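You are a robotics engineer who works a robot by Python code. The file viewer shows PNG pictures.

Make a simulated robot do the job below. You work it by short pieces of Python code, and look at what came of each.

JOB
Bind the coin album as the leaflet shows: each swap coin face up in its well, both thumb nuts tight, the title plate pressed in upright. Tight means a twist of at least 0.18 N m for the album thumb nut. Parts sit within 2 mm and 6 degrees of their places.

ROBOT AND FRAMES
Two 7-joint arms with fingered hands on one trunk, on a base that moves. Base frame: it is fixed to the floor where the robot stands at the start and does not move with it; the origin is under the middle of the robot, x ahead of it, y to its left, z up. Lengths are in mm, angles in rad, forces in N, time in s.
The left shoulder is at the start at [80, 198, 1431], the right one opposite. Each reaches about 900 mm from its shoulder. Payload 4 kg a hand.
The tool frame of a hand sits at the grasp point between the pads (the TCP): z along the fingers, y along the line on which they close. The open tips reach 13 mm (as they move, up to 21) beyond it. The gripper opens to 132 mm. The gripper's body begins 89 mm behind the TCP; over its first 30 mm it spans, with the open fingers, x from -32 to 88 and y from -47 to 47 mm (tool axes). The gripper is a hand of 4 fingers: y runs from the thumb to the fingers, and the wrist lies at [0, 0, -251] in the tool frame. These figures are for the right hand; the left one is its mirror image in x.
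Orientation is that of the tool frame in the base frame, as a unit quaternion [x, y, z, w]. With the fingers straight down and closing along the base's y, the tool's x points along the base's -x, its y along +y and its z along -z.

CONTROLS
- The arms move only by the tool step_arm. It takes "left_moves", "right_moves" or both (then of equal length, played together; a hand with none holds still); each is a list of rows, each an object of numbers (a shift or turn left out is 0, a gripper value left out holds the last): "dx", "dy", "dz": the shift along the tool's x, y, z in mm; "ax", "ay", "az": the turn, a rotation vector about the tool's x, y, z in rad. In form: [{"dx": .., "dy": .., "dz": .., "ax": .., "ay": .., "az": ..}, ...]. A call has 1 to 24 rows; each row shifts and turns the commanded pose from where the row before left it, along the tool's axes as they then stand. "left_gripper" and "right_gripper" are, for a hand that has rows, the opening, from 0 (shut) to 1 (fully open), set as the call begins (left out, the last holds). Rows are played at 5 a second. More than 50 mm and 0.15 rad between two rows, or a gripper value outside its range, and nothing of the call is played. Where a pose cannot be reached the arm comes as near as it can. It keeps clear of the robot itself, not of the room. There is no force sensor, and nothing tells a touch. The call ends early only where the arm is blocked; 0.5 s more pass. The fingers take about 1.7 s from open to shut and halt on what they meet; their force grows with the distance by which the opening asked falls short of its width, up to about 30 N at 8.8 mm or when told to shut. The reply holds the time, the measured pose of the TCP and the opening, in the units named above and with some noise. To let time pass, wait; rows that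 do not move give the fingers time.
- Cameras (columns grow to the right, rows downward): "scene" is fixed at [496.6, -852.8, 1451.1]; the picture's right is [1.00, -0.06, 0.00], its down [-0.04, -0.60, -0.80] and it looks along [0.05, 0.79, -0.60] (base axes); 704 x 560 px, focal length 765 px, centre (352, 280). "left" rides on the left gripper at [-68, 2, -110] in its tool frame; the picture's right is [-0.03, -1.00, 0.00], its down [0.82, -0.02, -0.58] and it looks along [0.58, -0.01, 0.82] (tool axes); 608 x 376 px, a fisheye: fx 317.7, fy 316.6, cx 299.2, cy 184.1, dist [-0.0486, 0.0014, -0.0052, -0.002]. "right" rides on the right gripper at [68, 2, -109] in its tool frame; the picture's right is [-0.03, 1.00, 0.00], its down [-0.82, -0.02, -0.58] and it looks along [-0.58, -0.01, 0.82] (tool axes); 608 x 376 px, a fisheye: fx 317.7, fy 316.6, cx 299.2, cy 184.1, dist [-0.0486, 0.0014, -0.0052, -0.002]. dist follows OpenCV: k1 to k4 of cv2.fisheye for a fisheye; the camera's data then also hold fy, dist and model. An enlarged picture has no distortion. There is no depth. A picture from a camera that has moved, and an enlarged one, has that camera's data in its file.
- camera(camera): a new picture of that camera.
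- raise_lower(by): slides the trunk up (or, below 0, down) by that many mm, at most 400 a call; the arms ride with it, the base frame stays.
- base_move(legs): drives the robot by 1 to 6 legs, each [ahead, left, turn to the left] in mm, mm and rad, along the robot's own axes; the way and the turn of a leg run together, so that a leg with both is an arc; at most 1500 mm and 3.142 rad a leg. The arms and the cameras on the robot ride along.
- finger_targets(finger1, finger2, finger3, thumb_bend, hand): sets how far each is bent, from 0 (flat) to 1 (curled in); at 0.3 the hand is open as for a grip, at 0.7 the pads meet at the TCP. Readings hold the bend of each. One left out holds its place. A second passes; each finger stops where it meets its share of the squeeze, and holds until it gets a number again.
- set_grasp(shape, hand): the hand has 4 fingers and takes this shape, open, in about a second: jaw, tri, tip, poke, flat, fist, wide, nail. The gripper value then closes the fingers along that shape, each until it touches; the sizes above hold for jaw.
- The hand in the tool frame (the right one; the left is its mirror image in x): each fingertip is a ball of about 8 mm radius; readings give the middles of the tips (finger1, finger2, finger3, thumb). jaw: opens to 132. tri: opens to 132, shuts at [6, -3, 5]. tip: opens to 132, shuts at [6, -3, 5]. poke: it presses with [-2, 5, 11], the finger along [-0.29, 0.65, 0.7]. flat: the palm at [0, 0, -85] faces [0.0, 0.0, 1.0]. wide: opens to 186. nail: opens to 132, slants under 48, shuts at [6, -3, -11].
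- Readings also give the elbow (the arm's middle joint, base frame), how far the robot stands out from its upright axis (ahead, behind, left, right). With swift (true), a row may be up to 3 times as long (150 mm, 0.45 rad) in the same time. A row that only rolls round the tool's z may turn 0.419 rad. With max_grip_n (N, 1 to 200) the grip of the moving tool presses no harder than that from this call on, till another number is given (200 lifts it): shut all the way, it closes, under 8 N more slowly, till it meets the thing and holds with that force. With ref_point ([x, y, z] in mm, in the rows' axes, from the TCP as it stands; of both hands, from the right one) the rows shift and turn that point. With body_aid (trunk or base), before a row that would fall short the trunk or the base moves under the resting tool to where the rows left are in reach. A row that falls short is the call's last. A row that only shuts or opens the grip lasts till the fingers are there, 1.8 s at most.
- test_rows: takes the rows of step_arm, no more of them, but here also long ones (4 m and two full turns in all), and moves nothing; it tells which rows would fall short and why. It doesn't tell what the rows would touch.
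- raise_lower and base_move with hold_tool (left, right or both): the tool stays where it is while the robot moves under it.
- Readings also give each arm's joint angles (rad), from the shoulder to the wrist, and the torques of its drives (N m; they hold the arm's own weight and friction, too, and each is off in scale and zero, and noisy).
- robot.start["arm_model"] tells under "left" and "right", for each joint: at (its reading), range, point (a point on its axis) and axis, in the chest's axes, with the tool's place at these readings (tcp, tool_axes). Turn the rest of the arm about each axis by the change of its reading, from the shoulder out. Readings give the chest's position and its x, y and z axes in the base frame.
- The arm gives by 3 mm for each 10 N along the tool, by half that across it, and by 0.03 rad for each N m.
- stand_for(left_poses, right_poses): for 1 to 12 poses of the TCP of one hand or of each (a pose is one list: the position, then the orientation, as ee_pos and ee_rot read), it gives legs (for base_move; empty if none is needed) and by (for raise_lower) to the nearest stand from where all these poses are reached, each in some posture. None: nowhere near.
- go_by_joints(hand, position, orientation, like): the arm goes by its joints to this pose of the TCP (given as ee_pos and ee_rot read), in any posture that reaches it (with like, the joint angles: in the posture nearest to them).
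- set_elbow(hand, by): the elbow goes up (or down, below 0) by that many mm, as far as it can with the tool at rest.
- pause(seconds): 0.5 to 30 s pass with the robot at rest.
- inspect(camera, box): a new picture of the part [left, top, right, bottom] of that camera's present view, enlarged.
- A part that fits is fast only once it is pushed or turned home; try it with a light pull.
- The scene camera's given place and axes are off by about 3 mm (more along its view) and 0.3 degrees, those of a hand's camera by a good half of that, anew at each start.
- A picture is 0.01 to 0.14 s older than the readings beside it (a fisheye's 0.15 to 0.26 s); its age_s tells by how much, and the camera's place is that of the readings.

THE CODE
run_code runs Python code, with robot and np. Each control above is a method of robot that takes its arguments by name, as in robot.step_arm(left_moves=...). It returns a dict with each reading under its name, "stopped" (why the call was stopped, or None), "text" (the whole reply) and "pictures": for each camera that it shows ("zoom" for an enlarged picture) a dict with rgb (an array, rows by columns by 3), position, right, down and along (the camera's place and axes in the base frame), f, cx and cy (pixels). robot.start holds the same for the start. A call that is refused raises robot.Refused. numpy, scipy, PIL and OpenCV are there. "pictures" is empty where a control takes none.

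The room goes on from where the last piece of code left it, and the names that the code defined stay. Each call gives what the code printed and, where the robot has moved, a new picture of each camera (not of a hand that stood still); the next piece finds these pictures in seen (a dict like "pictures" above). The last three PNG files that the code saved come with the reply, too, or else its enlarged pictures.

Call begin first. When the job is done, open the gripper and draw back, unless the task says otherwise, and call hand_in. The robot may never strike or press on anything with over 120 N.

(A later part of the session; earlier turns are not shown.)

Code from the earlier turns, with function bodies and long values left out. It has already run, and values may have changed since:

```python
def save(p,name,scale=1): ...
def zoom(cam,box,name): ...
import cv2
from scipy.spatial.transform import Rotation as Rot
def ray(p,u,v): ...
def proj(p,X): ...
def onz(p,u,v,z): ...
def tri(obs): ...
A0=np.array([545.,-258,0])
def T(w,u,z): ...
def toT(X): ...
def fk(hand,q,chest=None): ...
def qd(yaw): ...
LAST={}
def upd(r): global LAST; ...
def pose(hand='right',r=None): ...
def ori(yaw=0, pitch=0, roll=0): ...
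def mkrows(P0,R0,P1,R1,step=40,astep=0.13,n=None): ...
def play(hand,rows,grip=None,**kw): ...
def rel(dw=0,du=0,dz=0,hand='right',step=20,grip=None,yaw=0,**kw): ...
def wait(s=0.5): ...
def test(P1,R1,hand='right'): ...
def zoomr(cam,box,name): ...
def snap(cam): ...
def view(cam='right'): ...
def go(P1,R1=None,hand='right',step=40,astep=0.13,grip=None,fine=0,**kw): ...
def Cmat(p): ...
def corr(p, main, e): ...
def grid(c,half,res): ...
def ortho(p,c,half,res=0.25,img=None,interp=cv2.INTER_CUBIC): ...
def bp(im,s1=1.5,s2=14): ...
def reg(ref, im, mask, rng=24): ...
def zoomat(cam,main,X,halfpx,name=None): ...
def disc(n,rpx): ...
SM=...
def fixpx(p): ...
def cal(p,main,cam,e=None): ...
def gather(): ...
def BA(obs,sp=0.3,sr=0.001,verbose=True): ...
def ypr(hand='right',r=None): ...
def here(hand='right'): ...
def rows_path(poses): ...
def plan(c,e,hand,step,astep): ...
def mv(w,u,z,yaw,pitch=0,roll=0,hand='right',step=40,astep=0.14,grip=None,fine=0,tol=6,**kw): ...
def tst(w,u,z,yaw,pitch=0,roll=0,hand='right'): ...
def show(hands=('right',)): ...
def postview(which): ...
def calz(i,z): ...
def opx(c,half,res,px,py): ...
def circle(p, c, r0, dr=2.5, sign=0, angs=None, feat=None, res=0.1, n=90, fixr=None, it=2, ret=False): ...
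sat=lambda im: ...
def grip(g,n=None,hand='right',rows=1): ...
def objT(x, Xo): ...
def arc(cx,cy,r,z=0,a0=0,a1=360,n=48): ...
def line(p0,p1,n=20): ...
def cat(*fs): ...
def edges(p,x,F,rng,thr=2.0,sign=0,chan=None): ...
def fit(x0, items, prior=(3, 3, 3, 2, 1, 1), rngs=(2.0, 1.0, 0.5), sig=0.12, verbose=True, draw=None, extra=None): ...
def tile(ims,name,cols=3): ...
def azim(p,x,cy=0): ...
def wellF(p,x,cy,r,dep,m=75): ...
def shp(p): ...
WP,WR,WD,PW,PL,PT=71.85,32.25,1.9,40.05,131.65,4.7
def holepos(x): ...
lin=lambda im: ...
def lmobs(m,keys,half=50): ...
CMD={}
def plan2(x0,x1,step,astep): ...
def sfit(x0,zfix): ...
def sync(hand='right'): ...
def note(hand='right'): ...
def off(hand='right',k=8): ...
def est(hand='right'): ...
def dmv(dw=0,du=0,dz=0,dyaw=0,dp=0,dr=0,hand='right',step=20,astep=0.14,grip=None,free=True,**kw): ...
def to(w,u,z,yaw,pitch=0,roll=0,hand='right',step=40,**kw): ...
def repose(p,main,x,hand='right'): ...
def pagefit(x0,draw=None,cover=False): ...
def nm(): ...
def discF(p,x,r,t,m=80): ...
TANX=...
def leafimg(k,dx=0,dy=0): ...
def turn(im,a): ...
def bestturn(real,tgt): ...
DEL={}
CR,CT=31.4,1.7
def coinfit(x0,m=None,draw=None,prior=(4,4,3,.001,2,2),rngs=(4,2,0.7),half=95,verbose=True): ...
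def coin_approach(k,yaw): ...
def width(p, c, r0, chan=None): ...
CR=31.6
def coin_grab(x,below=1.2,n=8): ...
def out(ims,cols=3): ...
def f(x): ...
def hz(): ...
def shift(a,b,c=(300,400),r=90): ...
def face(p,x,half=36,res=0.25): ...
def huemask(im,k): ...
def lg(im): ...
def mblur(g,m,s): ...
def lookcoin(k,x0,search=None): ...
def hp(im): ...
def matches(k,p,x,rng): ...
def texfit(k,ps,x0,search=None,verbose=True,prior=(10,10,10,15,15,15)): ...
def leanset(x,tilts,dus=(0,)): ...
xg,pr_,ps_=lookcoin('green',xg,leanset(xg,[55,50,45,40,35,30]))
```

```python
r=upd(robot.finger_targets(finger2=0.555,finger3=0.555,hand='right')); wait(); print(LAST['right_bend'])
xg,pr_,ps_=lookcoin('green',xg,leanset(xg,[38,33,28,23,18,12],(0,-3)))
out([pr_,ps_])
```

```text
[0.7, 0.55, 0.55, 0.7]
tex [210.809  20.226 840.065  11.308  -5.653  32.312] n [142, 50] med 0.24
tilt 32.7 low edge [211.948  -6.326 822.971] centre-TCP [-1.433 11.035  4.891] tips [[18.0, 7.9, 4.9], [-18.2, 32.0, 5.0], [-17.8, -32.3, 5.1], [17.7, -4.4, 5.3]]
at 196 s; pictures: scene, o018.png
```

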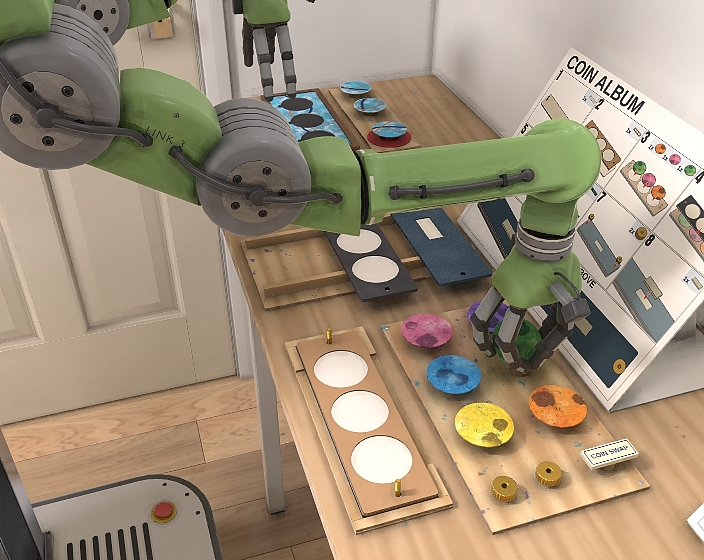

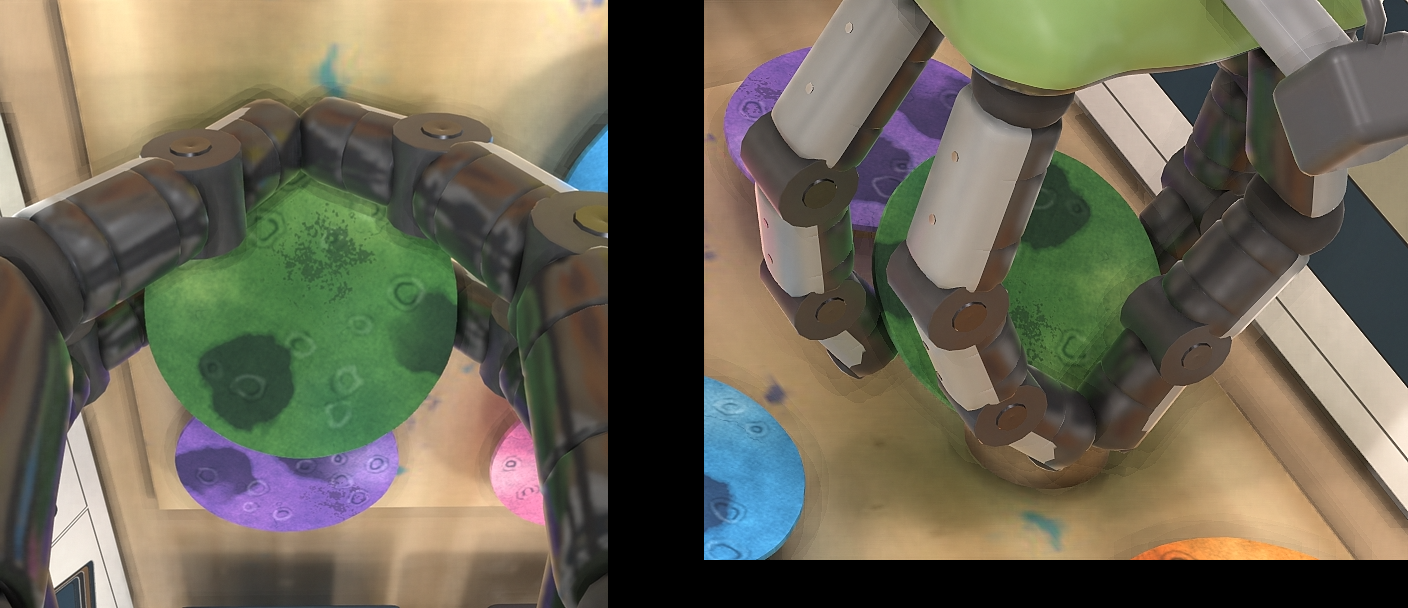

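```python
def lean(d,dz=0,du=0):
    a0=np.radians(CMD['right'][4]); a1=a0+np.radians(d)
    f=lambda a: np.array([18*np.cos(a)+5*np.sin(a),-18*np.sin(a)+5*np.cos(a)])
    s=f(a1)-f(a0); dmv(0,s[0]+du,s[1]+dz,0,d,0,step=1,astep=0.025)
lean(9,0.5); wait(); show()
xg,pr_,ps_=lookcoin('green',xg,leanset(xg,[32,27,22,17,12],(0,-3)))
lean(9,0.5); wait(); show()
xg,pr_,ps_=lookcoin('green',xg,leanset(xg,[25,20,15,10,5],(0,-3)))
out([pr_,ps_])
```

```text
right T [212.557   9.416 832.6  ] ypr [90.018  9.106 -0.207] w 0.2 q [ 0.     0.419  0.377  0.768  2.375  1.895 -0.602] tq [ 0.96 15.91 11.98  6.61 -0.24 -0.16 -0.26]
tex [211.068  21.474 835.813  11.856  -4.116  24.811] n [139, 53] med 0.22
tilt 25.1 low edge [212.581  -7.095 822.394] centre-TCP [-1.376 11.658  2.978] tips [[18.0, 7.9, 4.9], [-18.2, 32.0, 5.0], [-17.8, -32.3, 5.1], [17.7, -4.4, 5.3]]
right T [214.166  10.025 832.6  ] ypr [89.938 18.206  0.058] w 0.2 q [-0.075  0.45   0.344  0.724  2.225  1.874 -0.504] tq [ 0.97 15.75 12.28  6.47 -0.4  -0.19 -0.3 ]
tex [211.586  21.934 831.593  11.74   -2.877  17.233] n [132, 48] med 0.24
tilt 17.5 low edge [212.927  -8.179 822.11 ] centre-TCP [-1.28  11.866  0.958] tips [[18.0, 7.9, 4.9], [-18.2, 32.0, 5.0], [-17.8, -32.3, 5.1], [17.7, -4.4, 5.3]]
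at 200 s; pictures: scene, right, o019.png
```

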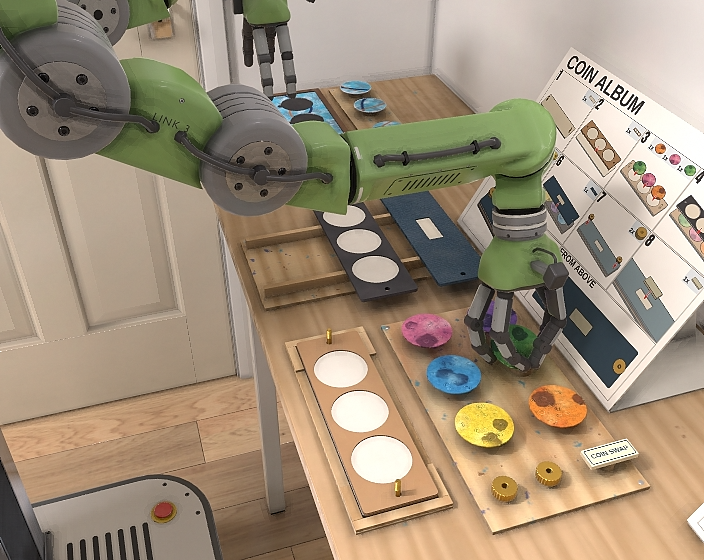

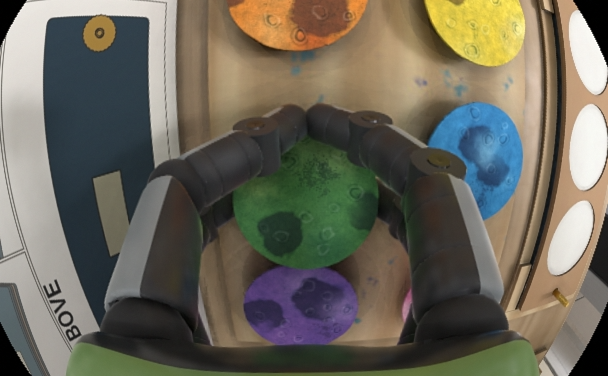

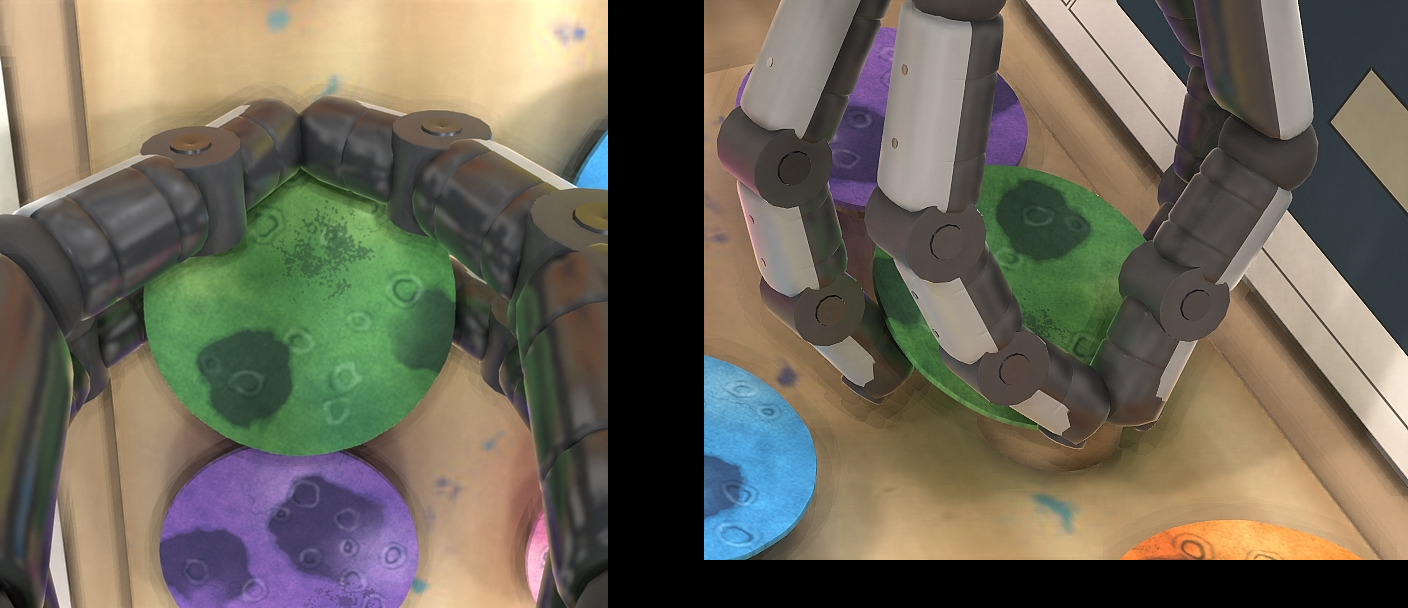

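```python
dmv(0,0,1,step=1)
r=upd(robot.finger_targets(finger2=0.535,finger3=0.535,hand='right')); wait(); print(LAST['right_bend']); show()
xg,pr_,ps_=lookcoin('green',xg,leanset(xg,[17,12,7,2],(0,-3)))
dmv(1,-6,0,step=1.5); wait(); show()
xg,pr_,ps_=lookcoin('green',xg,leanset(xg,[xg[5],xg[5]+4],(0,-3,-6)))
out([pr_,ps_])
```

```text
[0.7, 0.53, 0.53, 0.7]
right T [214.033   9.129 832.8  ] ypr [89.938 18.206  0.058] w 0.2 q [-0.075  0.449  0.349  0.726  2.224  1.88  -0.51 ] tq [ 0.67 15.59 12.23  6.36 -0.41 -0.19 -0.31]
tex [211.675  19.396 828.811  12.204  -1.394  13.638] n [122, 37] med 0.21
tilt 13.7 low edge [215.139 -11.108 821.323] centre-TCP [-1.279  9.383 -3.005] tips [[18.0, 7.9, 4.9], [-18.1, 35.8, 4.4], [-17.5, -36.4, 4.6], [17.7, -4.4, 5.3]]
right T [214.064   4.156 831.8  ] ypr [89.938 18.206  0.058] w 0.2 q [-0.063  0.452  0.346  0.724  2.227  1.871 -0.515] tq [ 0.99 15.67 12.3   6.66 -0.37 -0.2  -0.28]
tex [212.624  13.366 828.295  12.153  -1.385  16.696] n [123, 37] med 0.17
tilt 16.8 low edge [216.598 -16.631 819.187] centre-TCP [-1.298  9.355 -3.559] tips [[18.0, 7.9, 4.9], [-18.1, 35.8, 4.4], [-17.5, -36.4, 4.6], [17.7, -4.4, 5.3]]
at 204 s; pictures: scene, right, o020.png
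```

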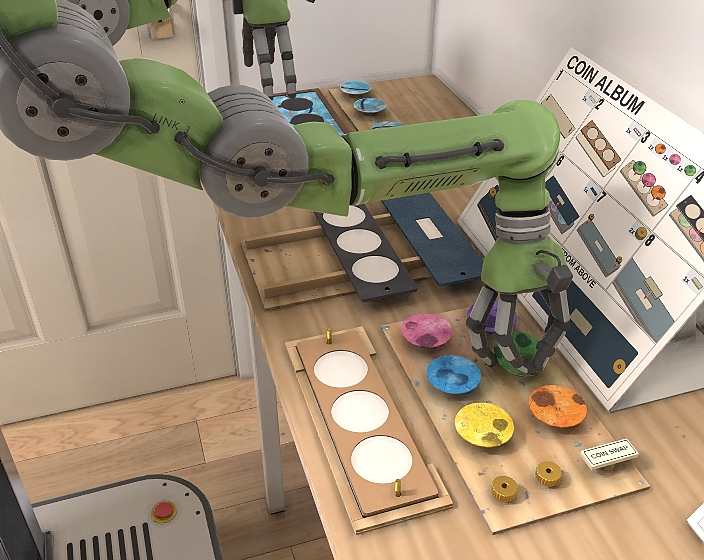

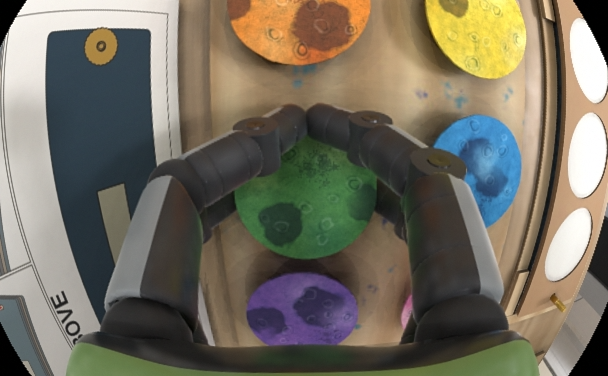

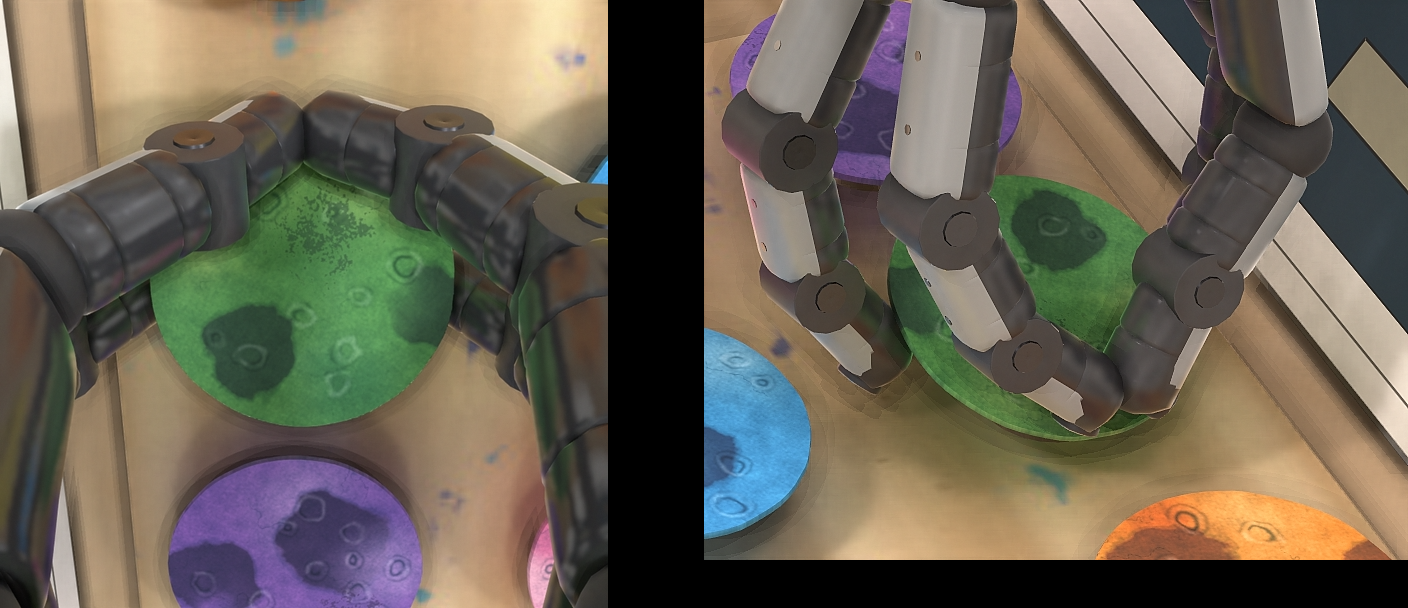

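```python
for b in (0.515,0.485):
    r=upd(robot.finger_targets(finger2=b,finger3=b,hand='right')); wait()
xg,pr_,ps_=lookcoin('green',xg,[np.array([212.6,uu,823.3+t*0.33,12,0,t]) for uu in (8,11,14) for t in (0,6,12)])
if abs(xg[5])<2.5:
    dmv(0,0,6,step=3); grip(66/132,200); dmv(0,0,22,step=8)
    to(xg[0],xg[1],855,90,0,0); wait()
    xg,pr_,ps_=lookcoin('green',xg)
out([pr_,ps_])
```

```text
tex [213.118   9.297 824.107  18.619  -0.976   4.632] n [101, 29] med 0.12
tilt 4.7 low edge [216.818 -21.977 821.499] centre-TCP [-0.805  5.286 -7.748] tips [[18.0, 7.9, 4.9], [-18.5, 44.2, 5.2], [-19.0, -44.0, 5.0], [17.7, -4.4, 5.3]]
at 207 s; pictures: scene, o021.png
```

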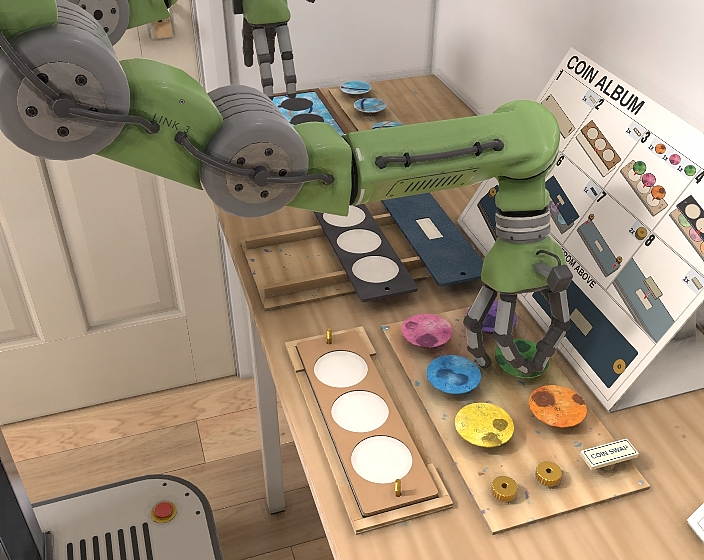

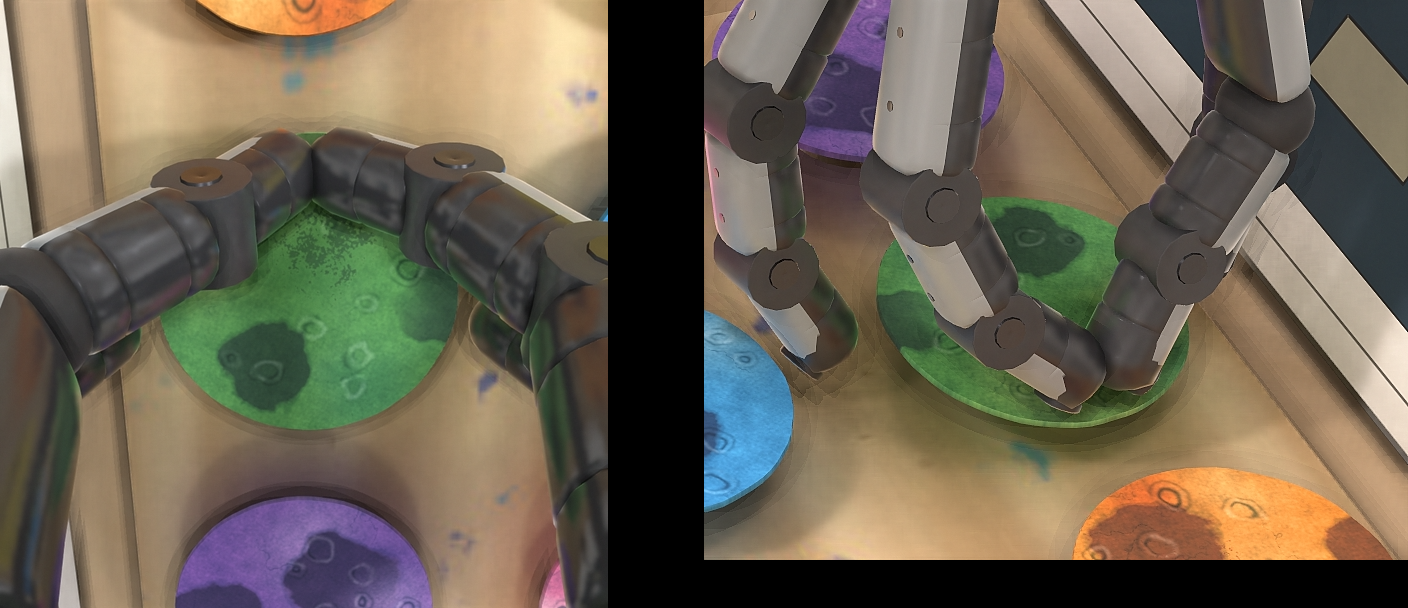

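```python
dmv(0,0,7,step=2); dmv(0,0,18,step=8); grip(66/132,200)
to(xg[0],xg[1],855,90,0,0); wait()
xg,pr_,ps_=lookcoin('green',[213.1,9.3,823.3,18.6,0,0])
out([pr_,ps_])
```

```text
tex [214.07    8.549 823.468  18.688   0.057  -0.36 ] n [177, 157] med 0.58
tilt 0.4 low edge [208.782  39.703 823.267] centre-TCP [  0.792  -0.787 -31.547] tips [[18.1, 41.3, 4.6], [-18.6, 40.8, 5.3], [-17.7, -41.2, 5.7], [17.6, -40.8, 5.7]]
at 211 s; pictures: scene, right, o022.png
```

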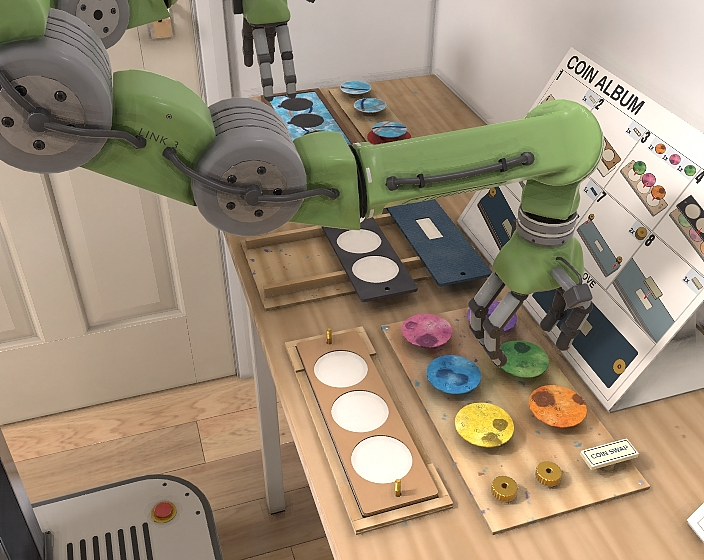

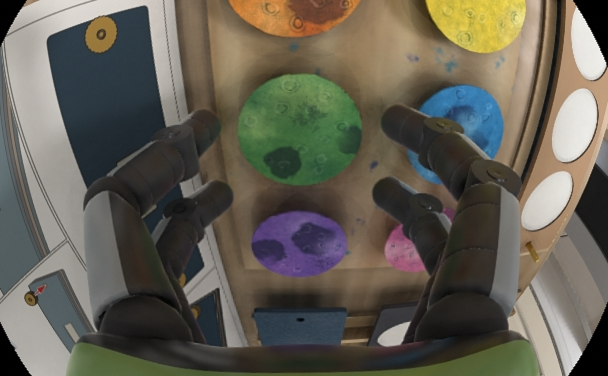

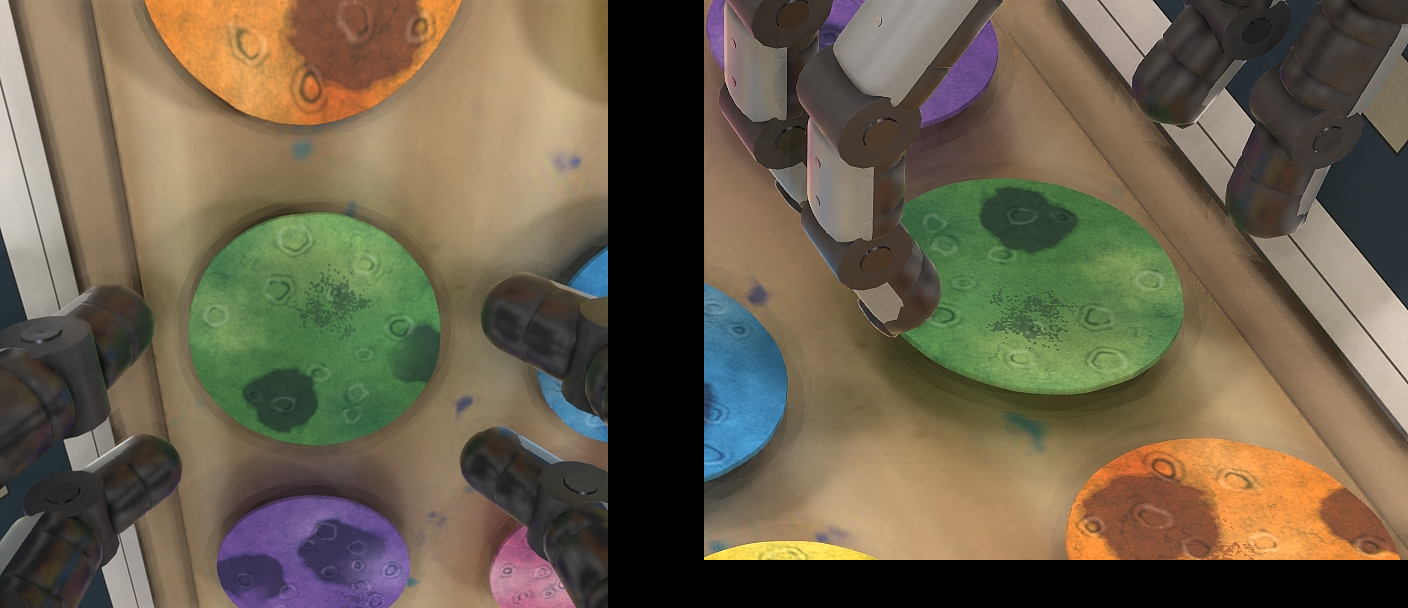

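```python
def coinlook(k,x0,scene=False):
    m=snap('right'); e=est(); c=T(*x0[:3])
    pr=repose(zoomat('right',m,c,100),m,e)
    x=texfit(k,[pr],x0,verbose=False)
    x2=fit(x,[(pr,discF(pr,x,CR,CT,88),{})],prior=(1,1,1,.001,1,1),rngs=(1.2,0.6),verbose=False)
    R=ori(*e[3:]); d=R.inv().apply(T(*x2[:3])-T(*e[:3]))
    print('coin tex',x,'edge',x2[[0,1,2,4,5]],'in tool',d,'w',LAST['right_gripper_width'])
    return x2,pr
x1,p1=coinlook('green',xg)
e=est(); dmv(x1[0]-e[0],x1[1]-e[1],(x1[2]-CT/2+5.2-1.0)-e[2],step=6); wait()
grip(57/132); wait(); x1,p1=coinlook('green',x1); print(LAST['right_fingertips'])
out([p1,zoomat('scene',SM,T(*x1[:3]),45)])
```

```text
coin tex [214.091   8.742 822.982  18.709   0.042  -0.021] edge [214.148   8.732 823.305   0.512  -0.436] in tool [ 0.605 -0.836 31.71 ] w 65.6
coin tex [214.13    7.774 822.771  19.808   0.022  -0.032] edge [214.214   7.74  823.045   0.477  -0.312] in tool [ 0.862 -0.113  3.744] w 57.0
[[18.1, 38.0, 5.5], [-17.8, 37.0, 5.5], [-18.0, -36.4, 5.0], [17.8, -36.1, 5.5]]
at 215 s; pictures: scene, right, o023.png
```

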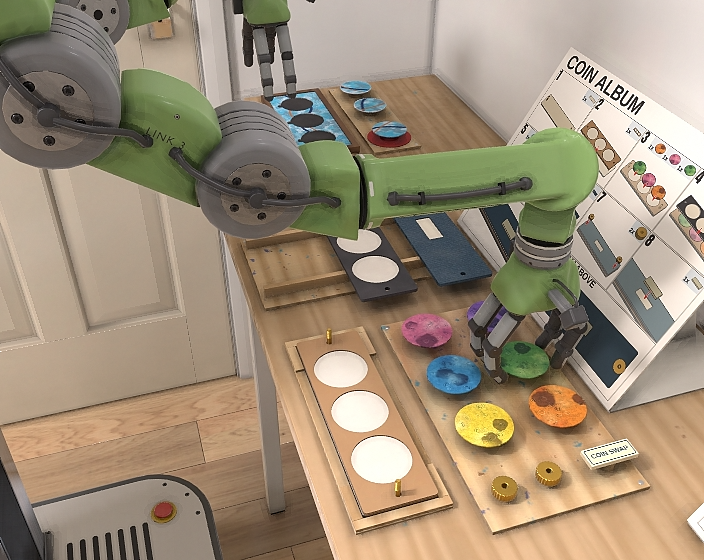

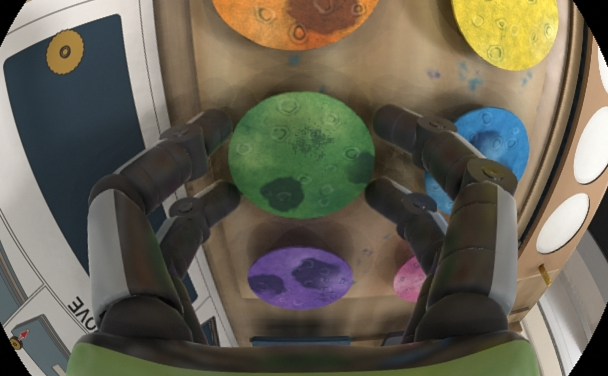

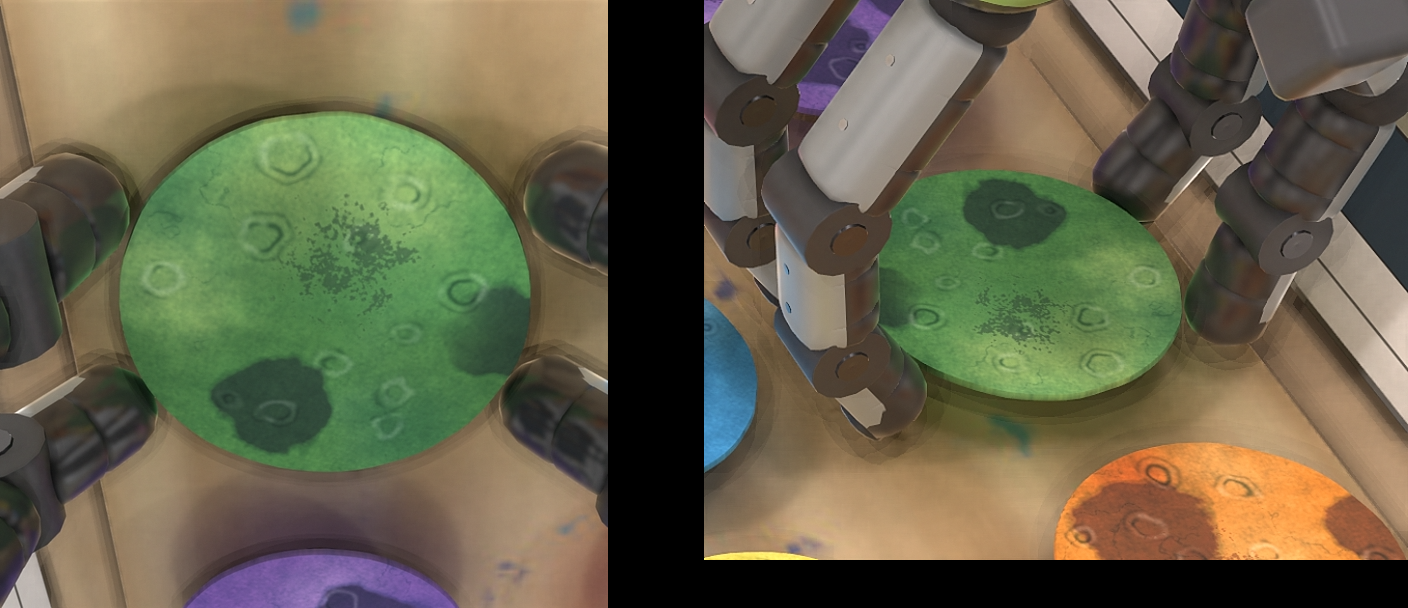

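```python
grip(53/132); wait(); x1,p1=coinlook('green',x1); print(LAST['right_fingertips'])
m=snap('right'); e=est()
zz=[repose(zoomat('right',m,T(e[0]+sw*30,e[1]+su*16,e[2]-5),32),m,e) for su in (-1,1) for sw in (1,-1)]
for z in zz:
    im=z['rgb']=z['rgb'].copy()
    for tp in LAST['right_fingertips']:
        c=T(*e[:3])+ori(*e[3:]).apply(tp); v=c-z['position']; v/=np.linalg.norm(v); a=np.cross(v,[0,0,1.]); a/=np.linalg.norm(a); b=np.cross(v,a)
        for t in np.linspace(0,6.28,40):
            q=proj(z,c+8*(a*np.cos(t)+b*np.sin(t))); 
            if np.abs(q).max()<2000: cv2.circle(im,(int(q[0]),int(q[1])),2,(255,0,0),-1)
out(zz+[p1],3)
```

```text
coin tex [214.017   7.969 822.765  19.486   0.083   0.026] edge [214.099   7.914 823.078   0.574  -0.276] in tool [0.688 0.003 3.712] w 54.2
[[17.4, 34.9, 4.0], [-17.9, 35.1, 4.7], [-18.0, -35.1, 5.5], [17.9, -35.4, 5.6]]
at 216 s; pictures: scene, right, o024.png
```

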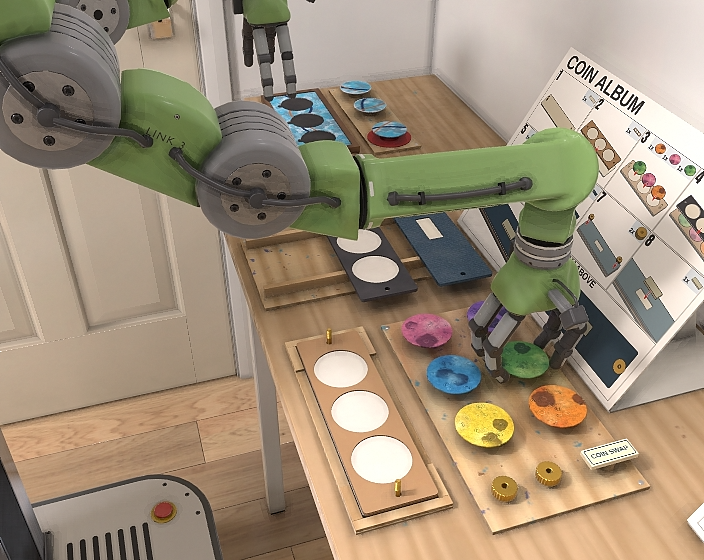

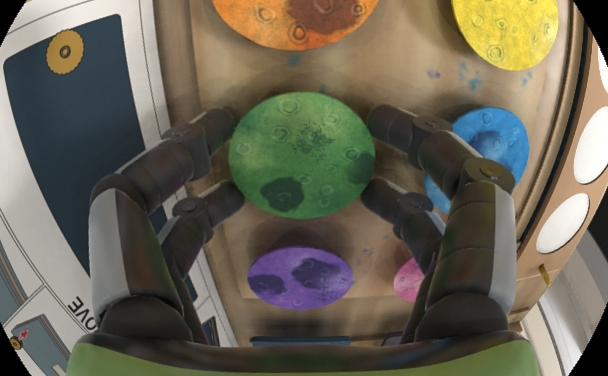

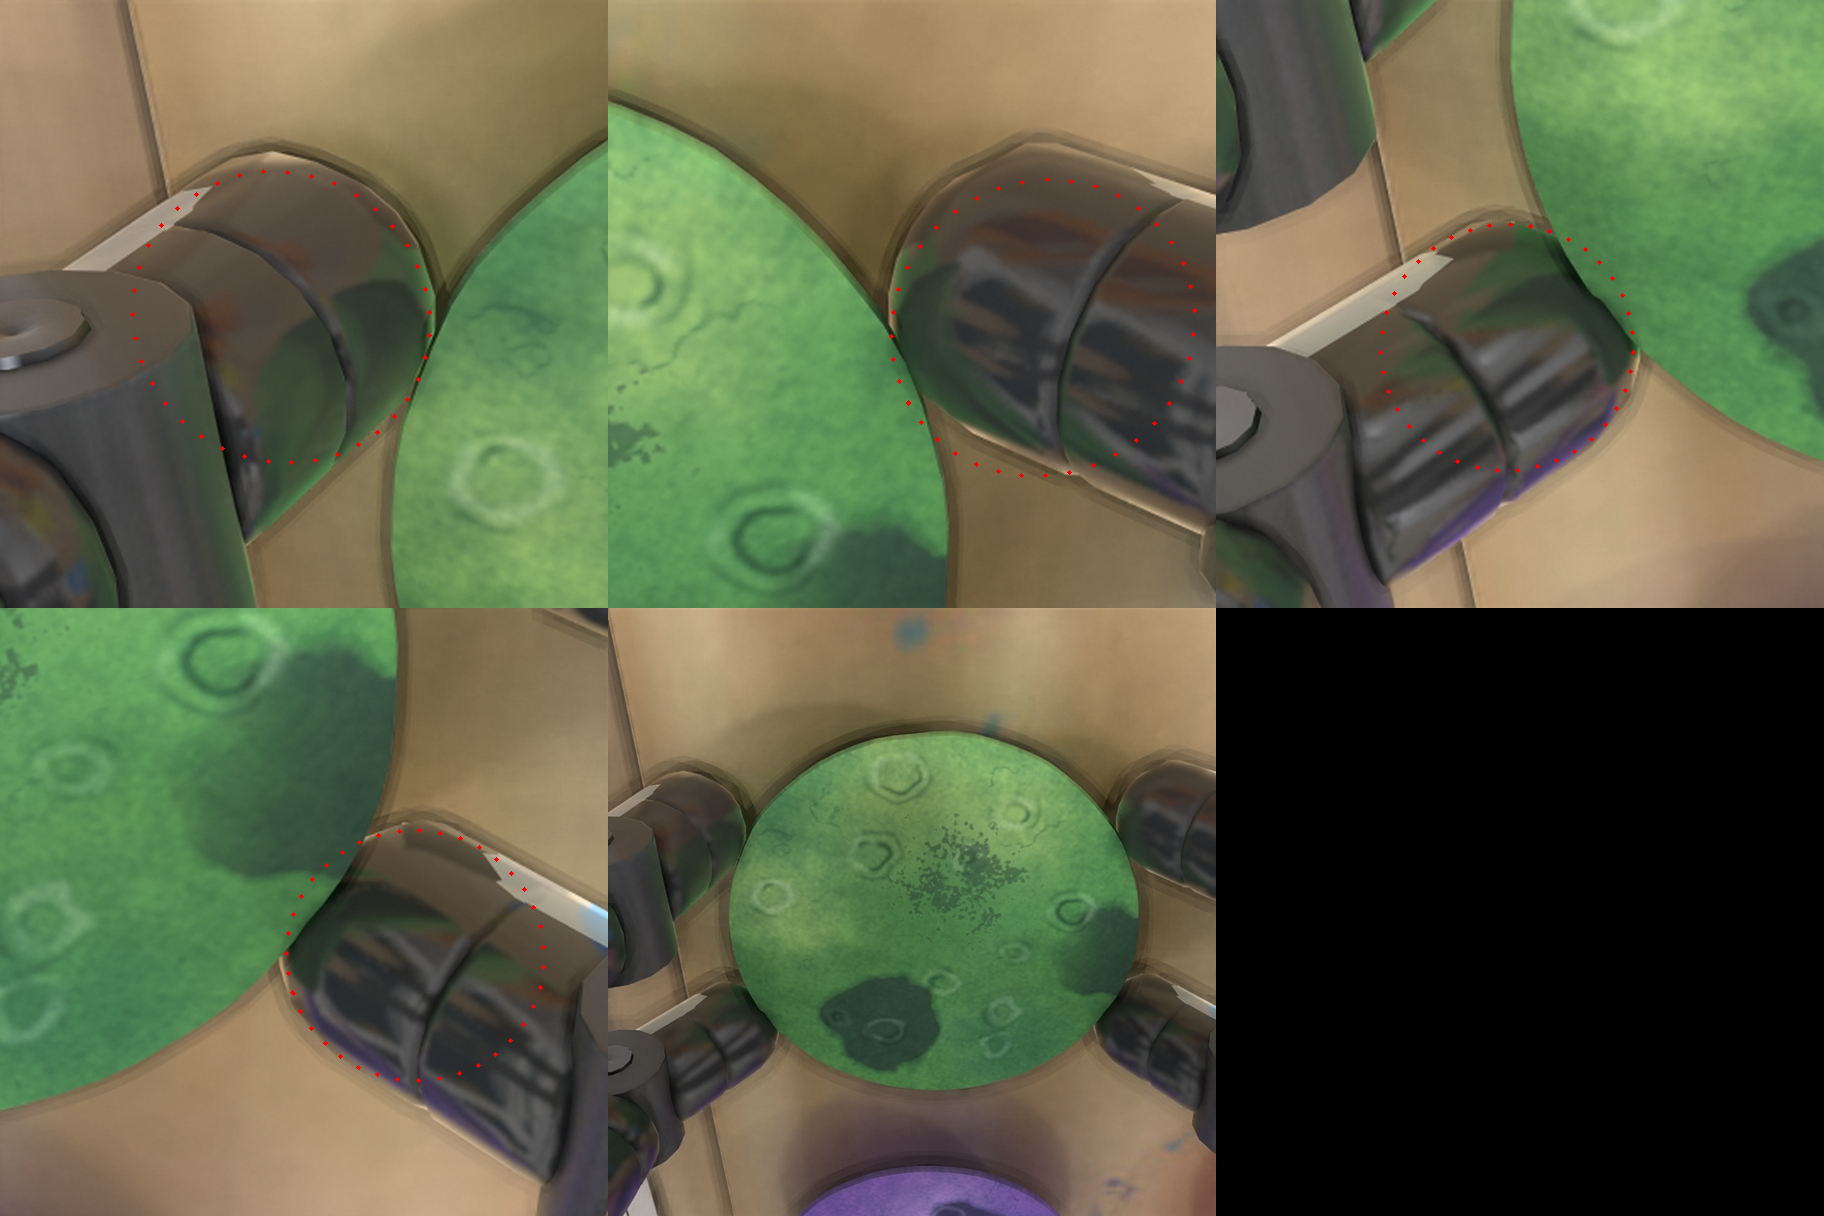

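```python
dmv(0,0,4,step=2); wait(); x1[2]+=4; x1,p1=coinlook('green',x1)
wait(3); x1,p2=coinlook('green',x1); print(LAST['right_fingertips'])
out([p1,p2,zoomat('scene',SM,T(*x1[:3]),45)])
```

```text
coin tex [214.175   7.974 826.987  19.493   0.144   0.191] edge [214.268   7.95  827.232   0.61   -0.03 ] in tool [0.69  0.002 3.781] w 54.2
coin tex [214.183   7.977 826.968  19.487   0.131   0.184] edge [214.295   7.941 827.238   0.666  -0.054] in tool [ 0.699 -0.025  3.776] w 54.2
[[17.4, 34.9, 4.0], [-17.9, 35.1, 4.7], [-18.0, -35.1, 5.5], [17.9, -35.4, 5.6]]
at 220 s; pictures: scene, right
```

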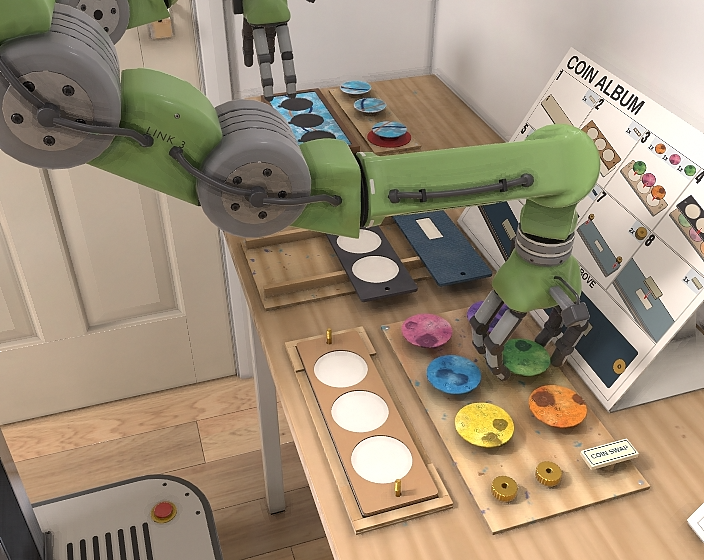

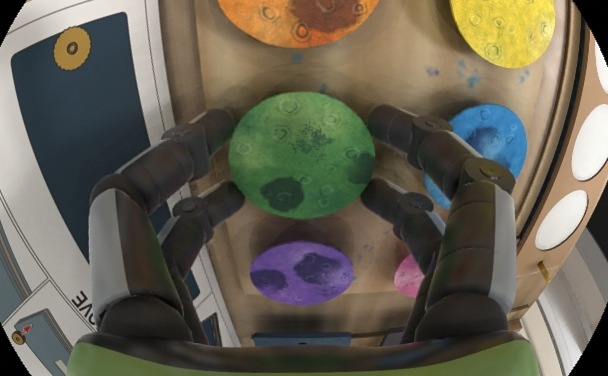

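```python
def wellpos(PX,j): return toT(objT(PX,np.array([[0,j*WP,0.]]))[0])
def coinrel(k,x0,PX,j,draw=True,marg=62):
    # coin in hand and near rim of well j, from one picture
    m=snap('right'); e=est(); c=wellpos(PX,j)
    pr=repose(zoomat('right',m,T(*((np.array(x0[:3])+c)/2)),105),m,e)
    x=texfit(k,[pr],x0,verbose=False)
    x2=fit(x,[(pr,discF(pr,x,CR,CT,88),{})],prior=(1,1,1,.001,1,1),rngs=(1.2,0.6),verbose=False)
    xw0=np.array([*c,0,0,0]); a=azim(pr,xw0)
    F=arc(0,0,WR,0,a-marg,a+marg,60)
    xw=fit(xw0,[(pr,F,dict(chan=lin,sign=-1))],prior=(3,3,.001,.001,.001,.001),rngs=(2.0,1.0,0.5),verbose=False)
    ne=len(edges(pr,xw,F,0.5,chan=lin,sign=-1))
    ps=cal(zoomat('scene',SM,T(*x2[:3]),48),SM,'scene'); xs=texfit(k,[ps],x2,verbose=False,prior=(5,5,.001,5,.001,.001))
    print('coin',x2,'well',xw[:2],'n',ne,'| hand err',x2[:2]-xw[:2],'scene err',xs[:2]-c[:2],'tool z',round(e[2]-x2[2],2),'est',e[:3])
    im=pr['rgb'].copy()
    for xx,FF,col in ((x2,discF(pr,x2,CR,CT,88),(255,0,0)),(xw,F,(0,0,255))):
        for q in proj(pr,objT(xx,FF[0])): cv2.circle(im,(int(round(q[0]*16)),int(round(q[1]*16))),16,col,-1,cv2.LINE_AA,4)
    return x2,x2[:2]-xw[:2],xs[:2]-c[:2],[im,ps]
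def carry(k,x1,PX,j):
    e=est(); dy=(DEL[k]-x1[3]+180)%360-180
    dmv(0,0,10,step=4); dmv(0,0,858-e[2]-10,step=8)
    c=wellpos(PX,j); d=ori(*e[3:]).inv().apply(T(*x1[:3])-T(*e[:3])); o=toT(A0+ori(e[3]+dy,0,0).apply(d))
    to(c[0]-o[0],c[1]-o[1],858,e[3]+dy,step=15,astep=0.1); wait()
    to(c[0]-o[0],c[1]-o[1],c[2]+13.2+8,e[3]+dy,step=6); wait()
    return np.array([c[0],c[1],est()[2]+o[2],DEL[k],0,0])
x1=carry('green',x1,TANX,1)
x1,eh,es,ims=coinrel('green',x1,TANX,1); out(ims)
```

```text
coin [  5.122  71.718 830.993  -0.264   0.88   -0.23 ] well [ 6.331 72.089] n 48 | hand err [-1.209 -0.371] scene err [-1.314 -0.004] tool z 3.61 est [  5.337  72.527 834.608]
at 228 s; pictures: scene, right, o026.png
```

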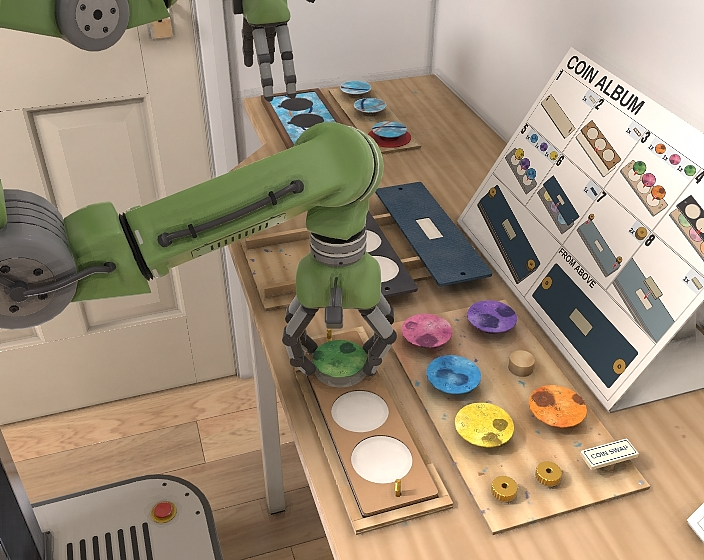

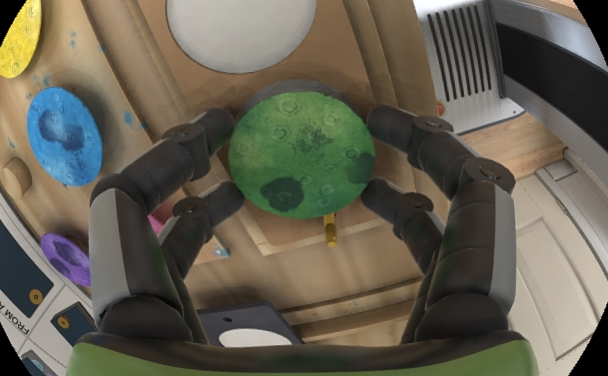

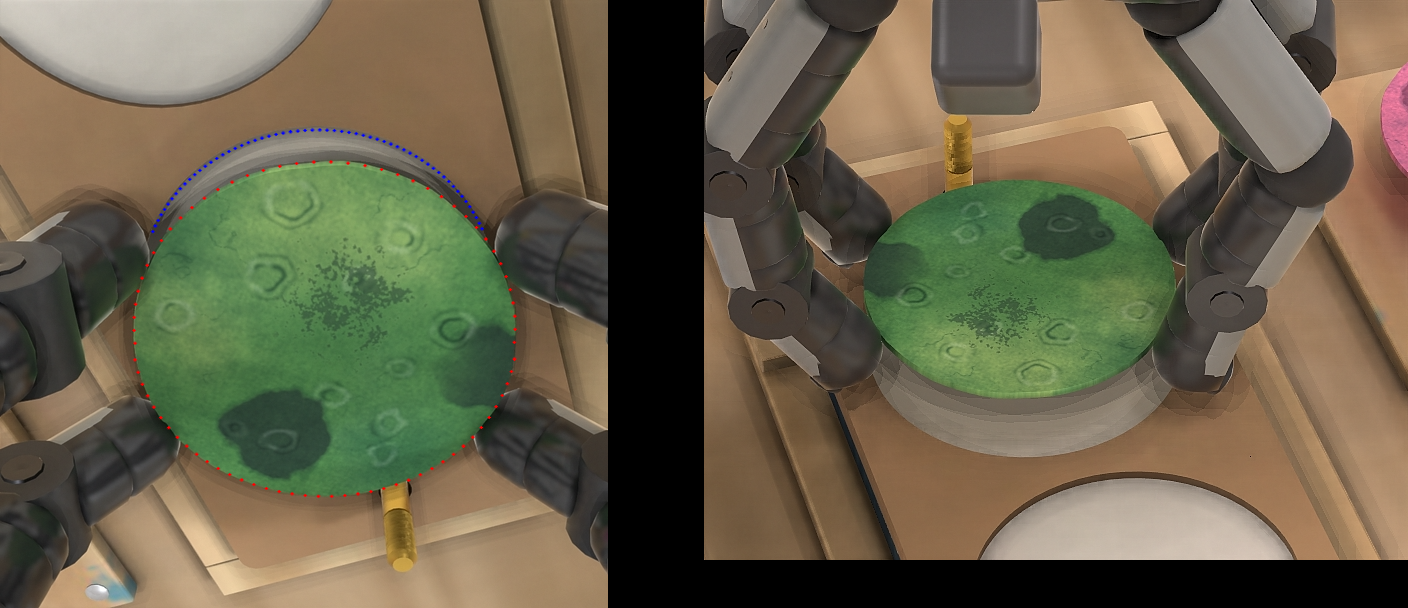

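```python
er=(eh+es)/2; dmv(-er[0],-er[1],-6.6,step=2); wait(); x1[:3]+=[-er[0],-er[1],-6.6]
x1,eh,es,ims=coinrel('green',x1,TANX,1,marg=55); out(ims)
```

```text
coin [  6.328  71.826 824.541  -0.25    0.714  -0.36 ] well [ 5.21  72.202] n 57 | hand err [ 1.118 -0.376] scene err [ 0.887 -0.461] tool z 3.52 est [  6.624  72.645 828.066]
at 229 s; pictures: scene, right, o027.png
```

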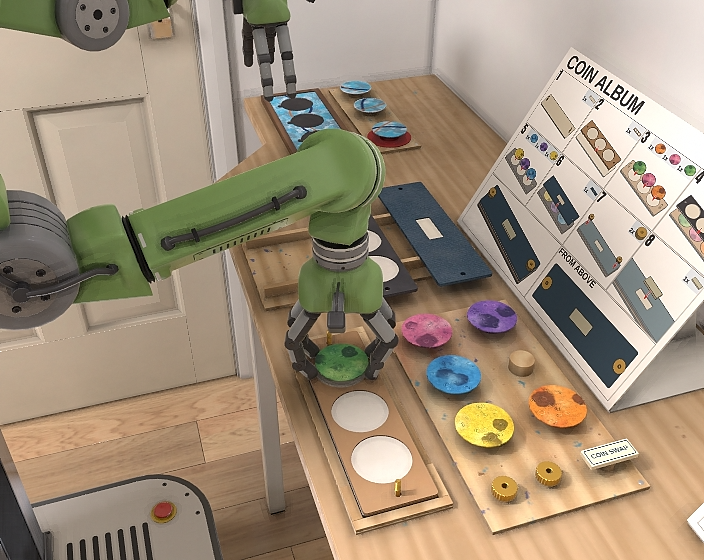

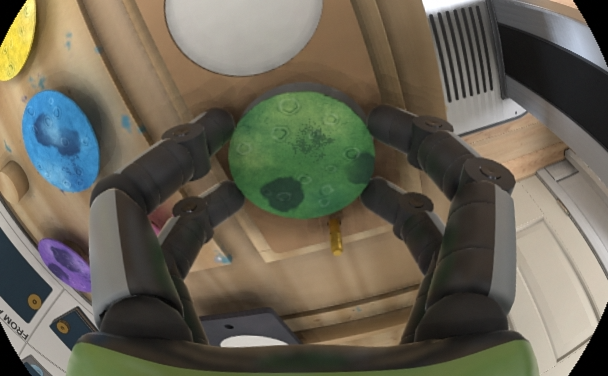

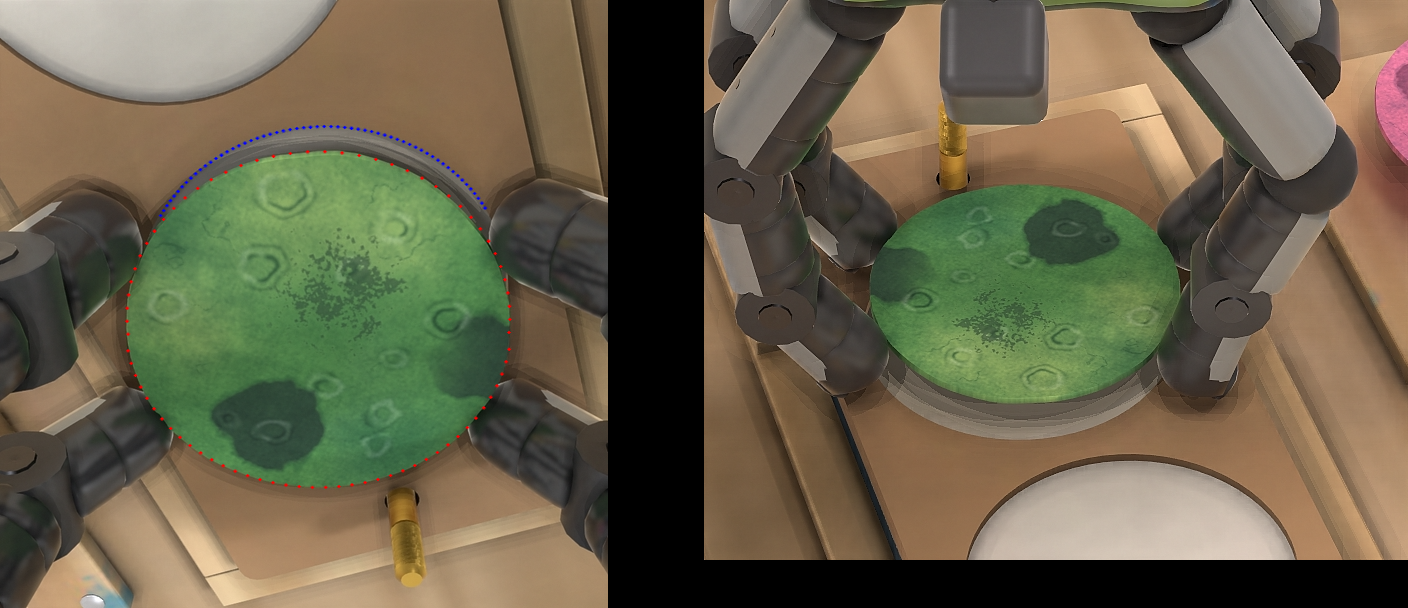

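```python
def servo(k,x1,eh,es,PX,j,tol=0.25,n=8,ws=0.5):
    ims=None
    for i in range(n):
        er=eh*(1-ws)+es*ws
        if np.linalg.norm(er)<tol: break
        d=-0.7*er; dmv(d[0],d[1],0); wait(); x1[:2]+=d
        x1,eh,es,ims=coinrel(k,x1,PX,j,marg=55)
    return x1,eh,es,ims
x1,eh,es,ims=servo('green',x1,eh,es,TANX,1)
if ims: out(ims)
```

```text
coin [  5.723  71.923 824.597  -0.284   0.731  -0.78 ] well [ 5.275 71.58 ] n 53 | hand err [0.448 0.343] scene err [0.072 0.513] tool z 3.73 est [  5.837  72.818 828.324]
coin [  5.707  71.844 824.799  -0.248   0.761  -0.284] well [ 5.444 71.559] n 49 | hand err [0.262 0.285] scene err [-0.271 -0.052] tool z 3.65 est [  5.813  72.732 828.448]
at 231 s; pictures: scene, o028.png
```

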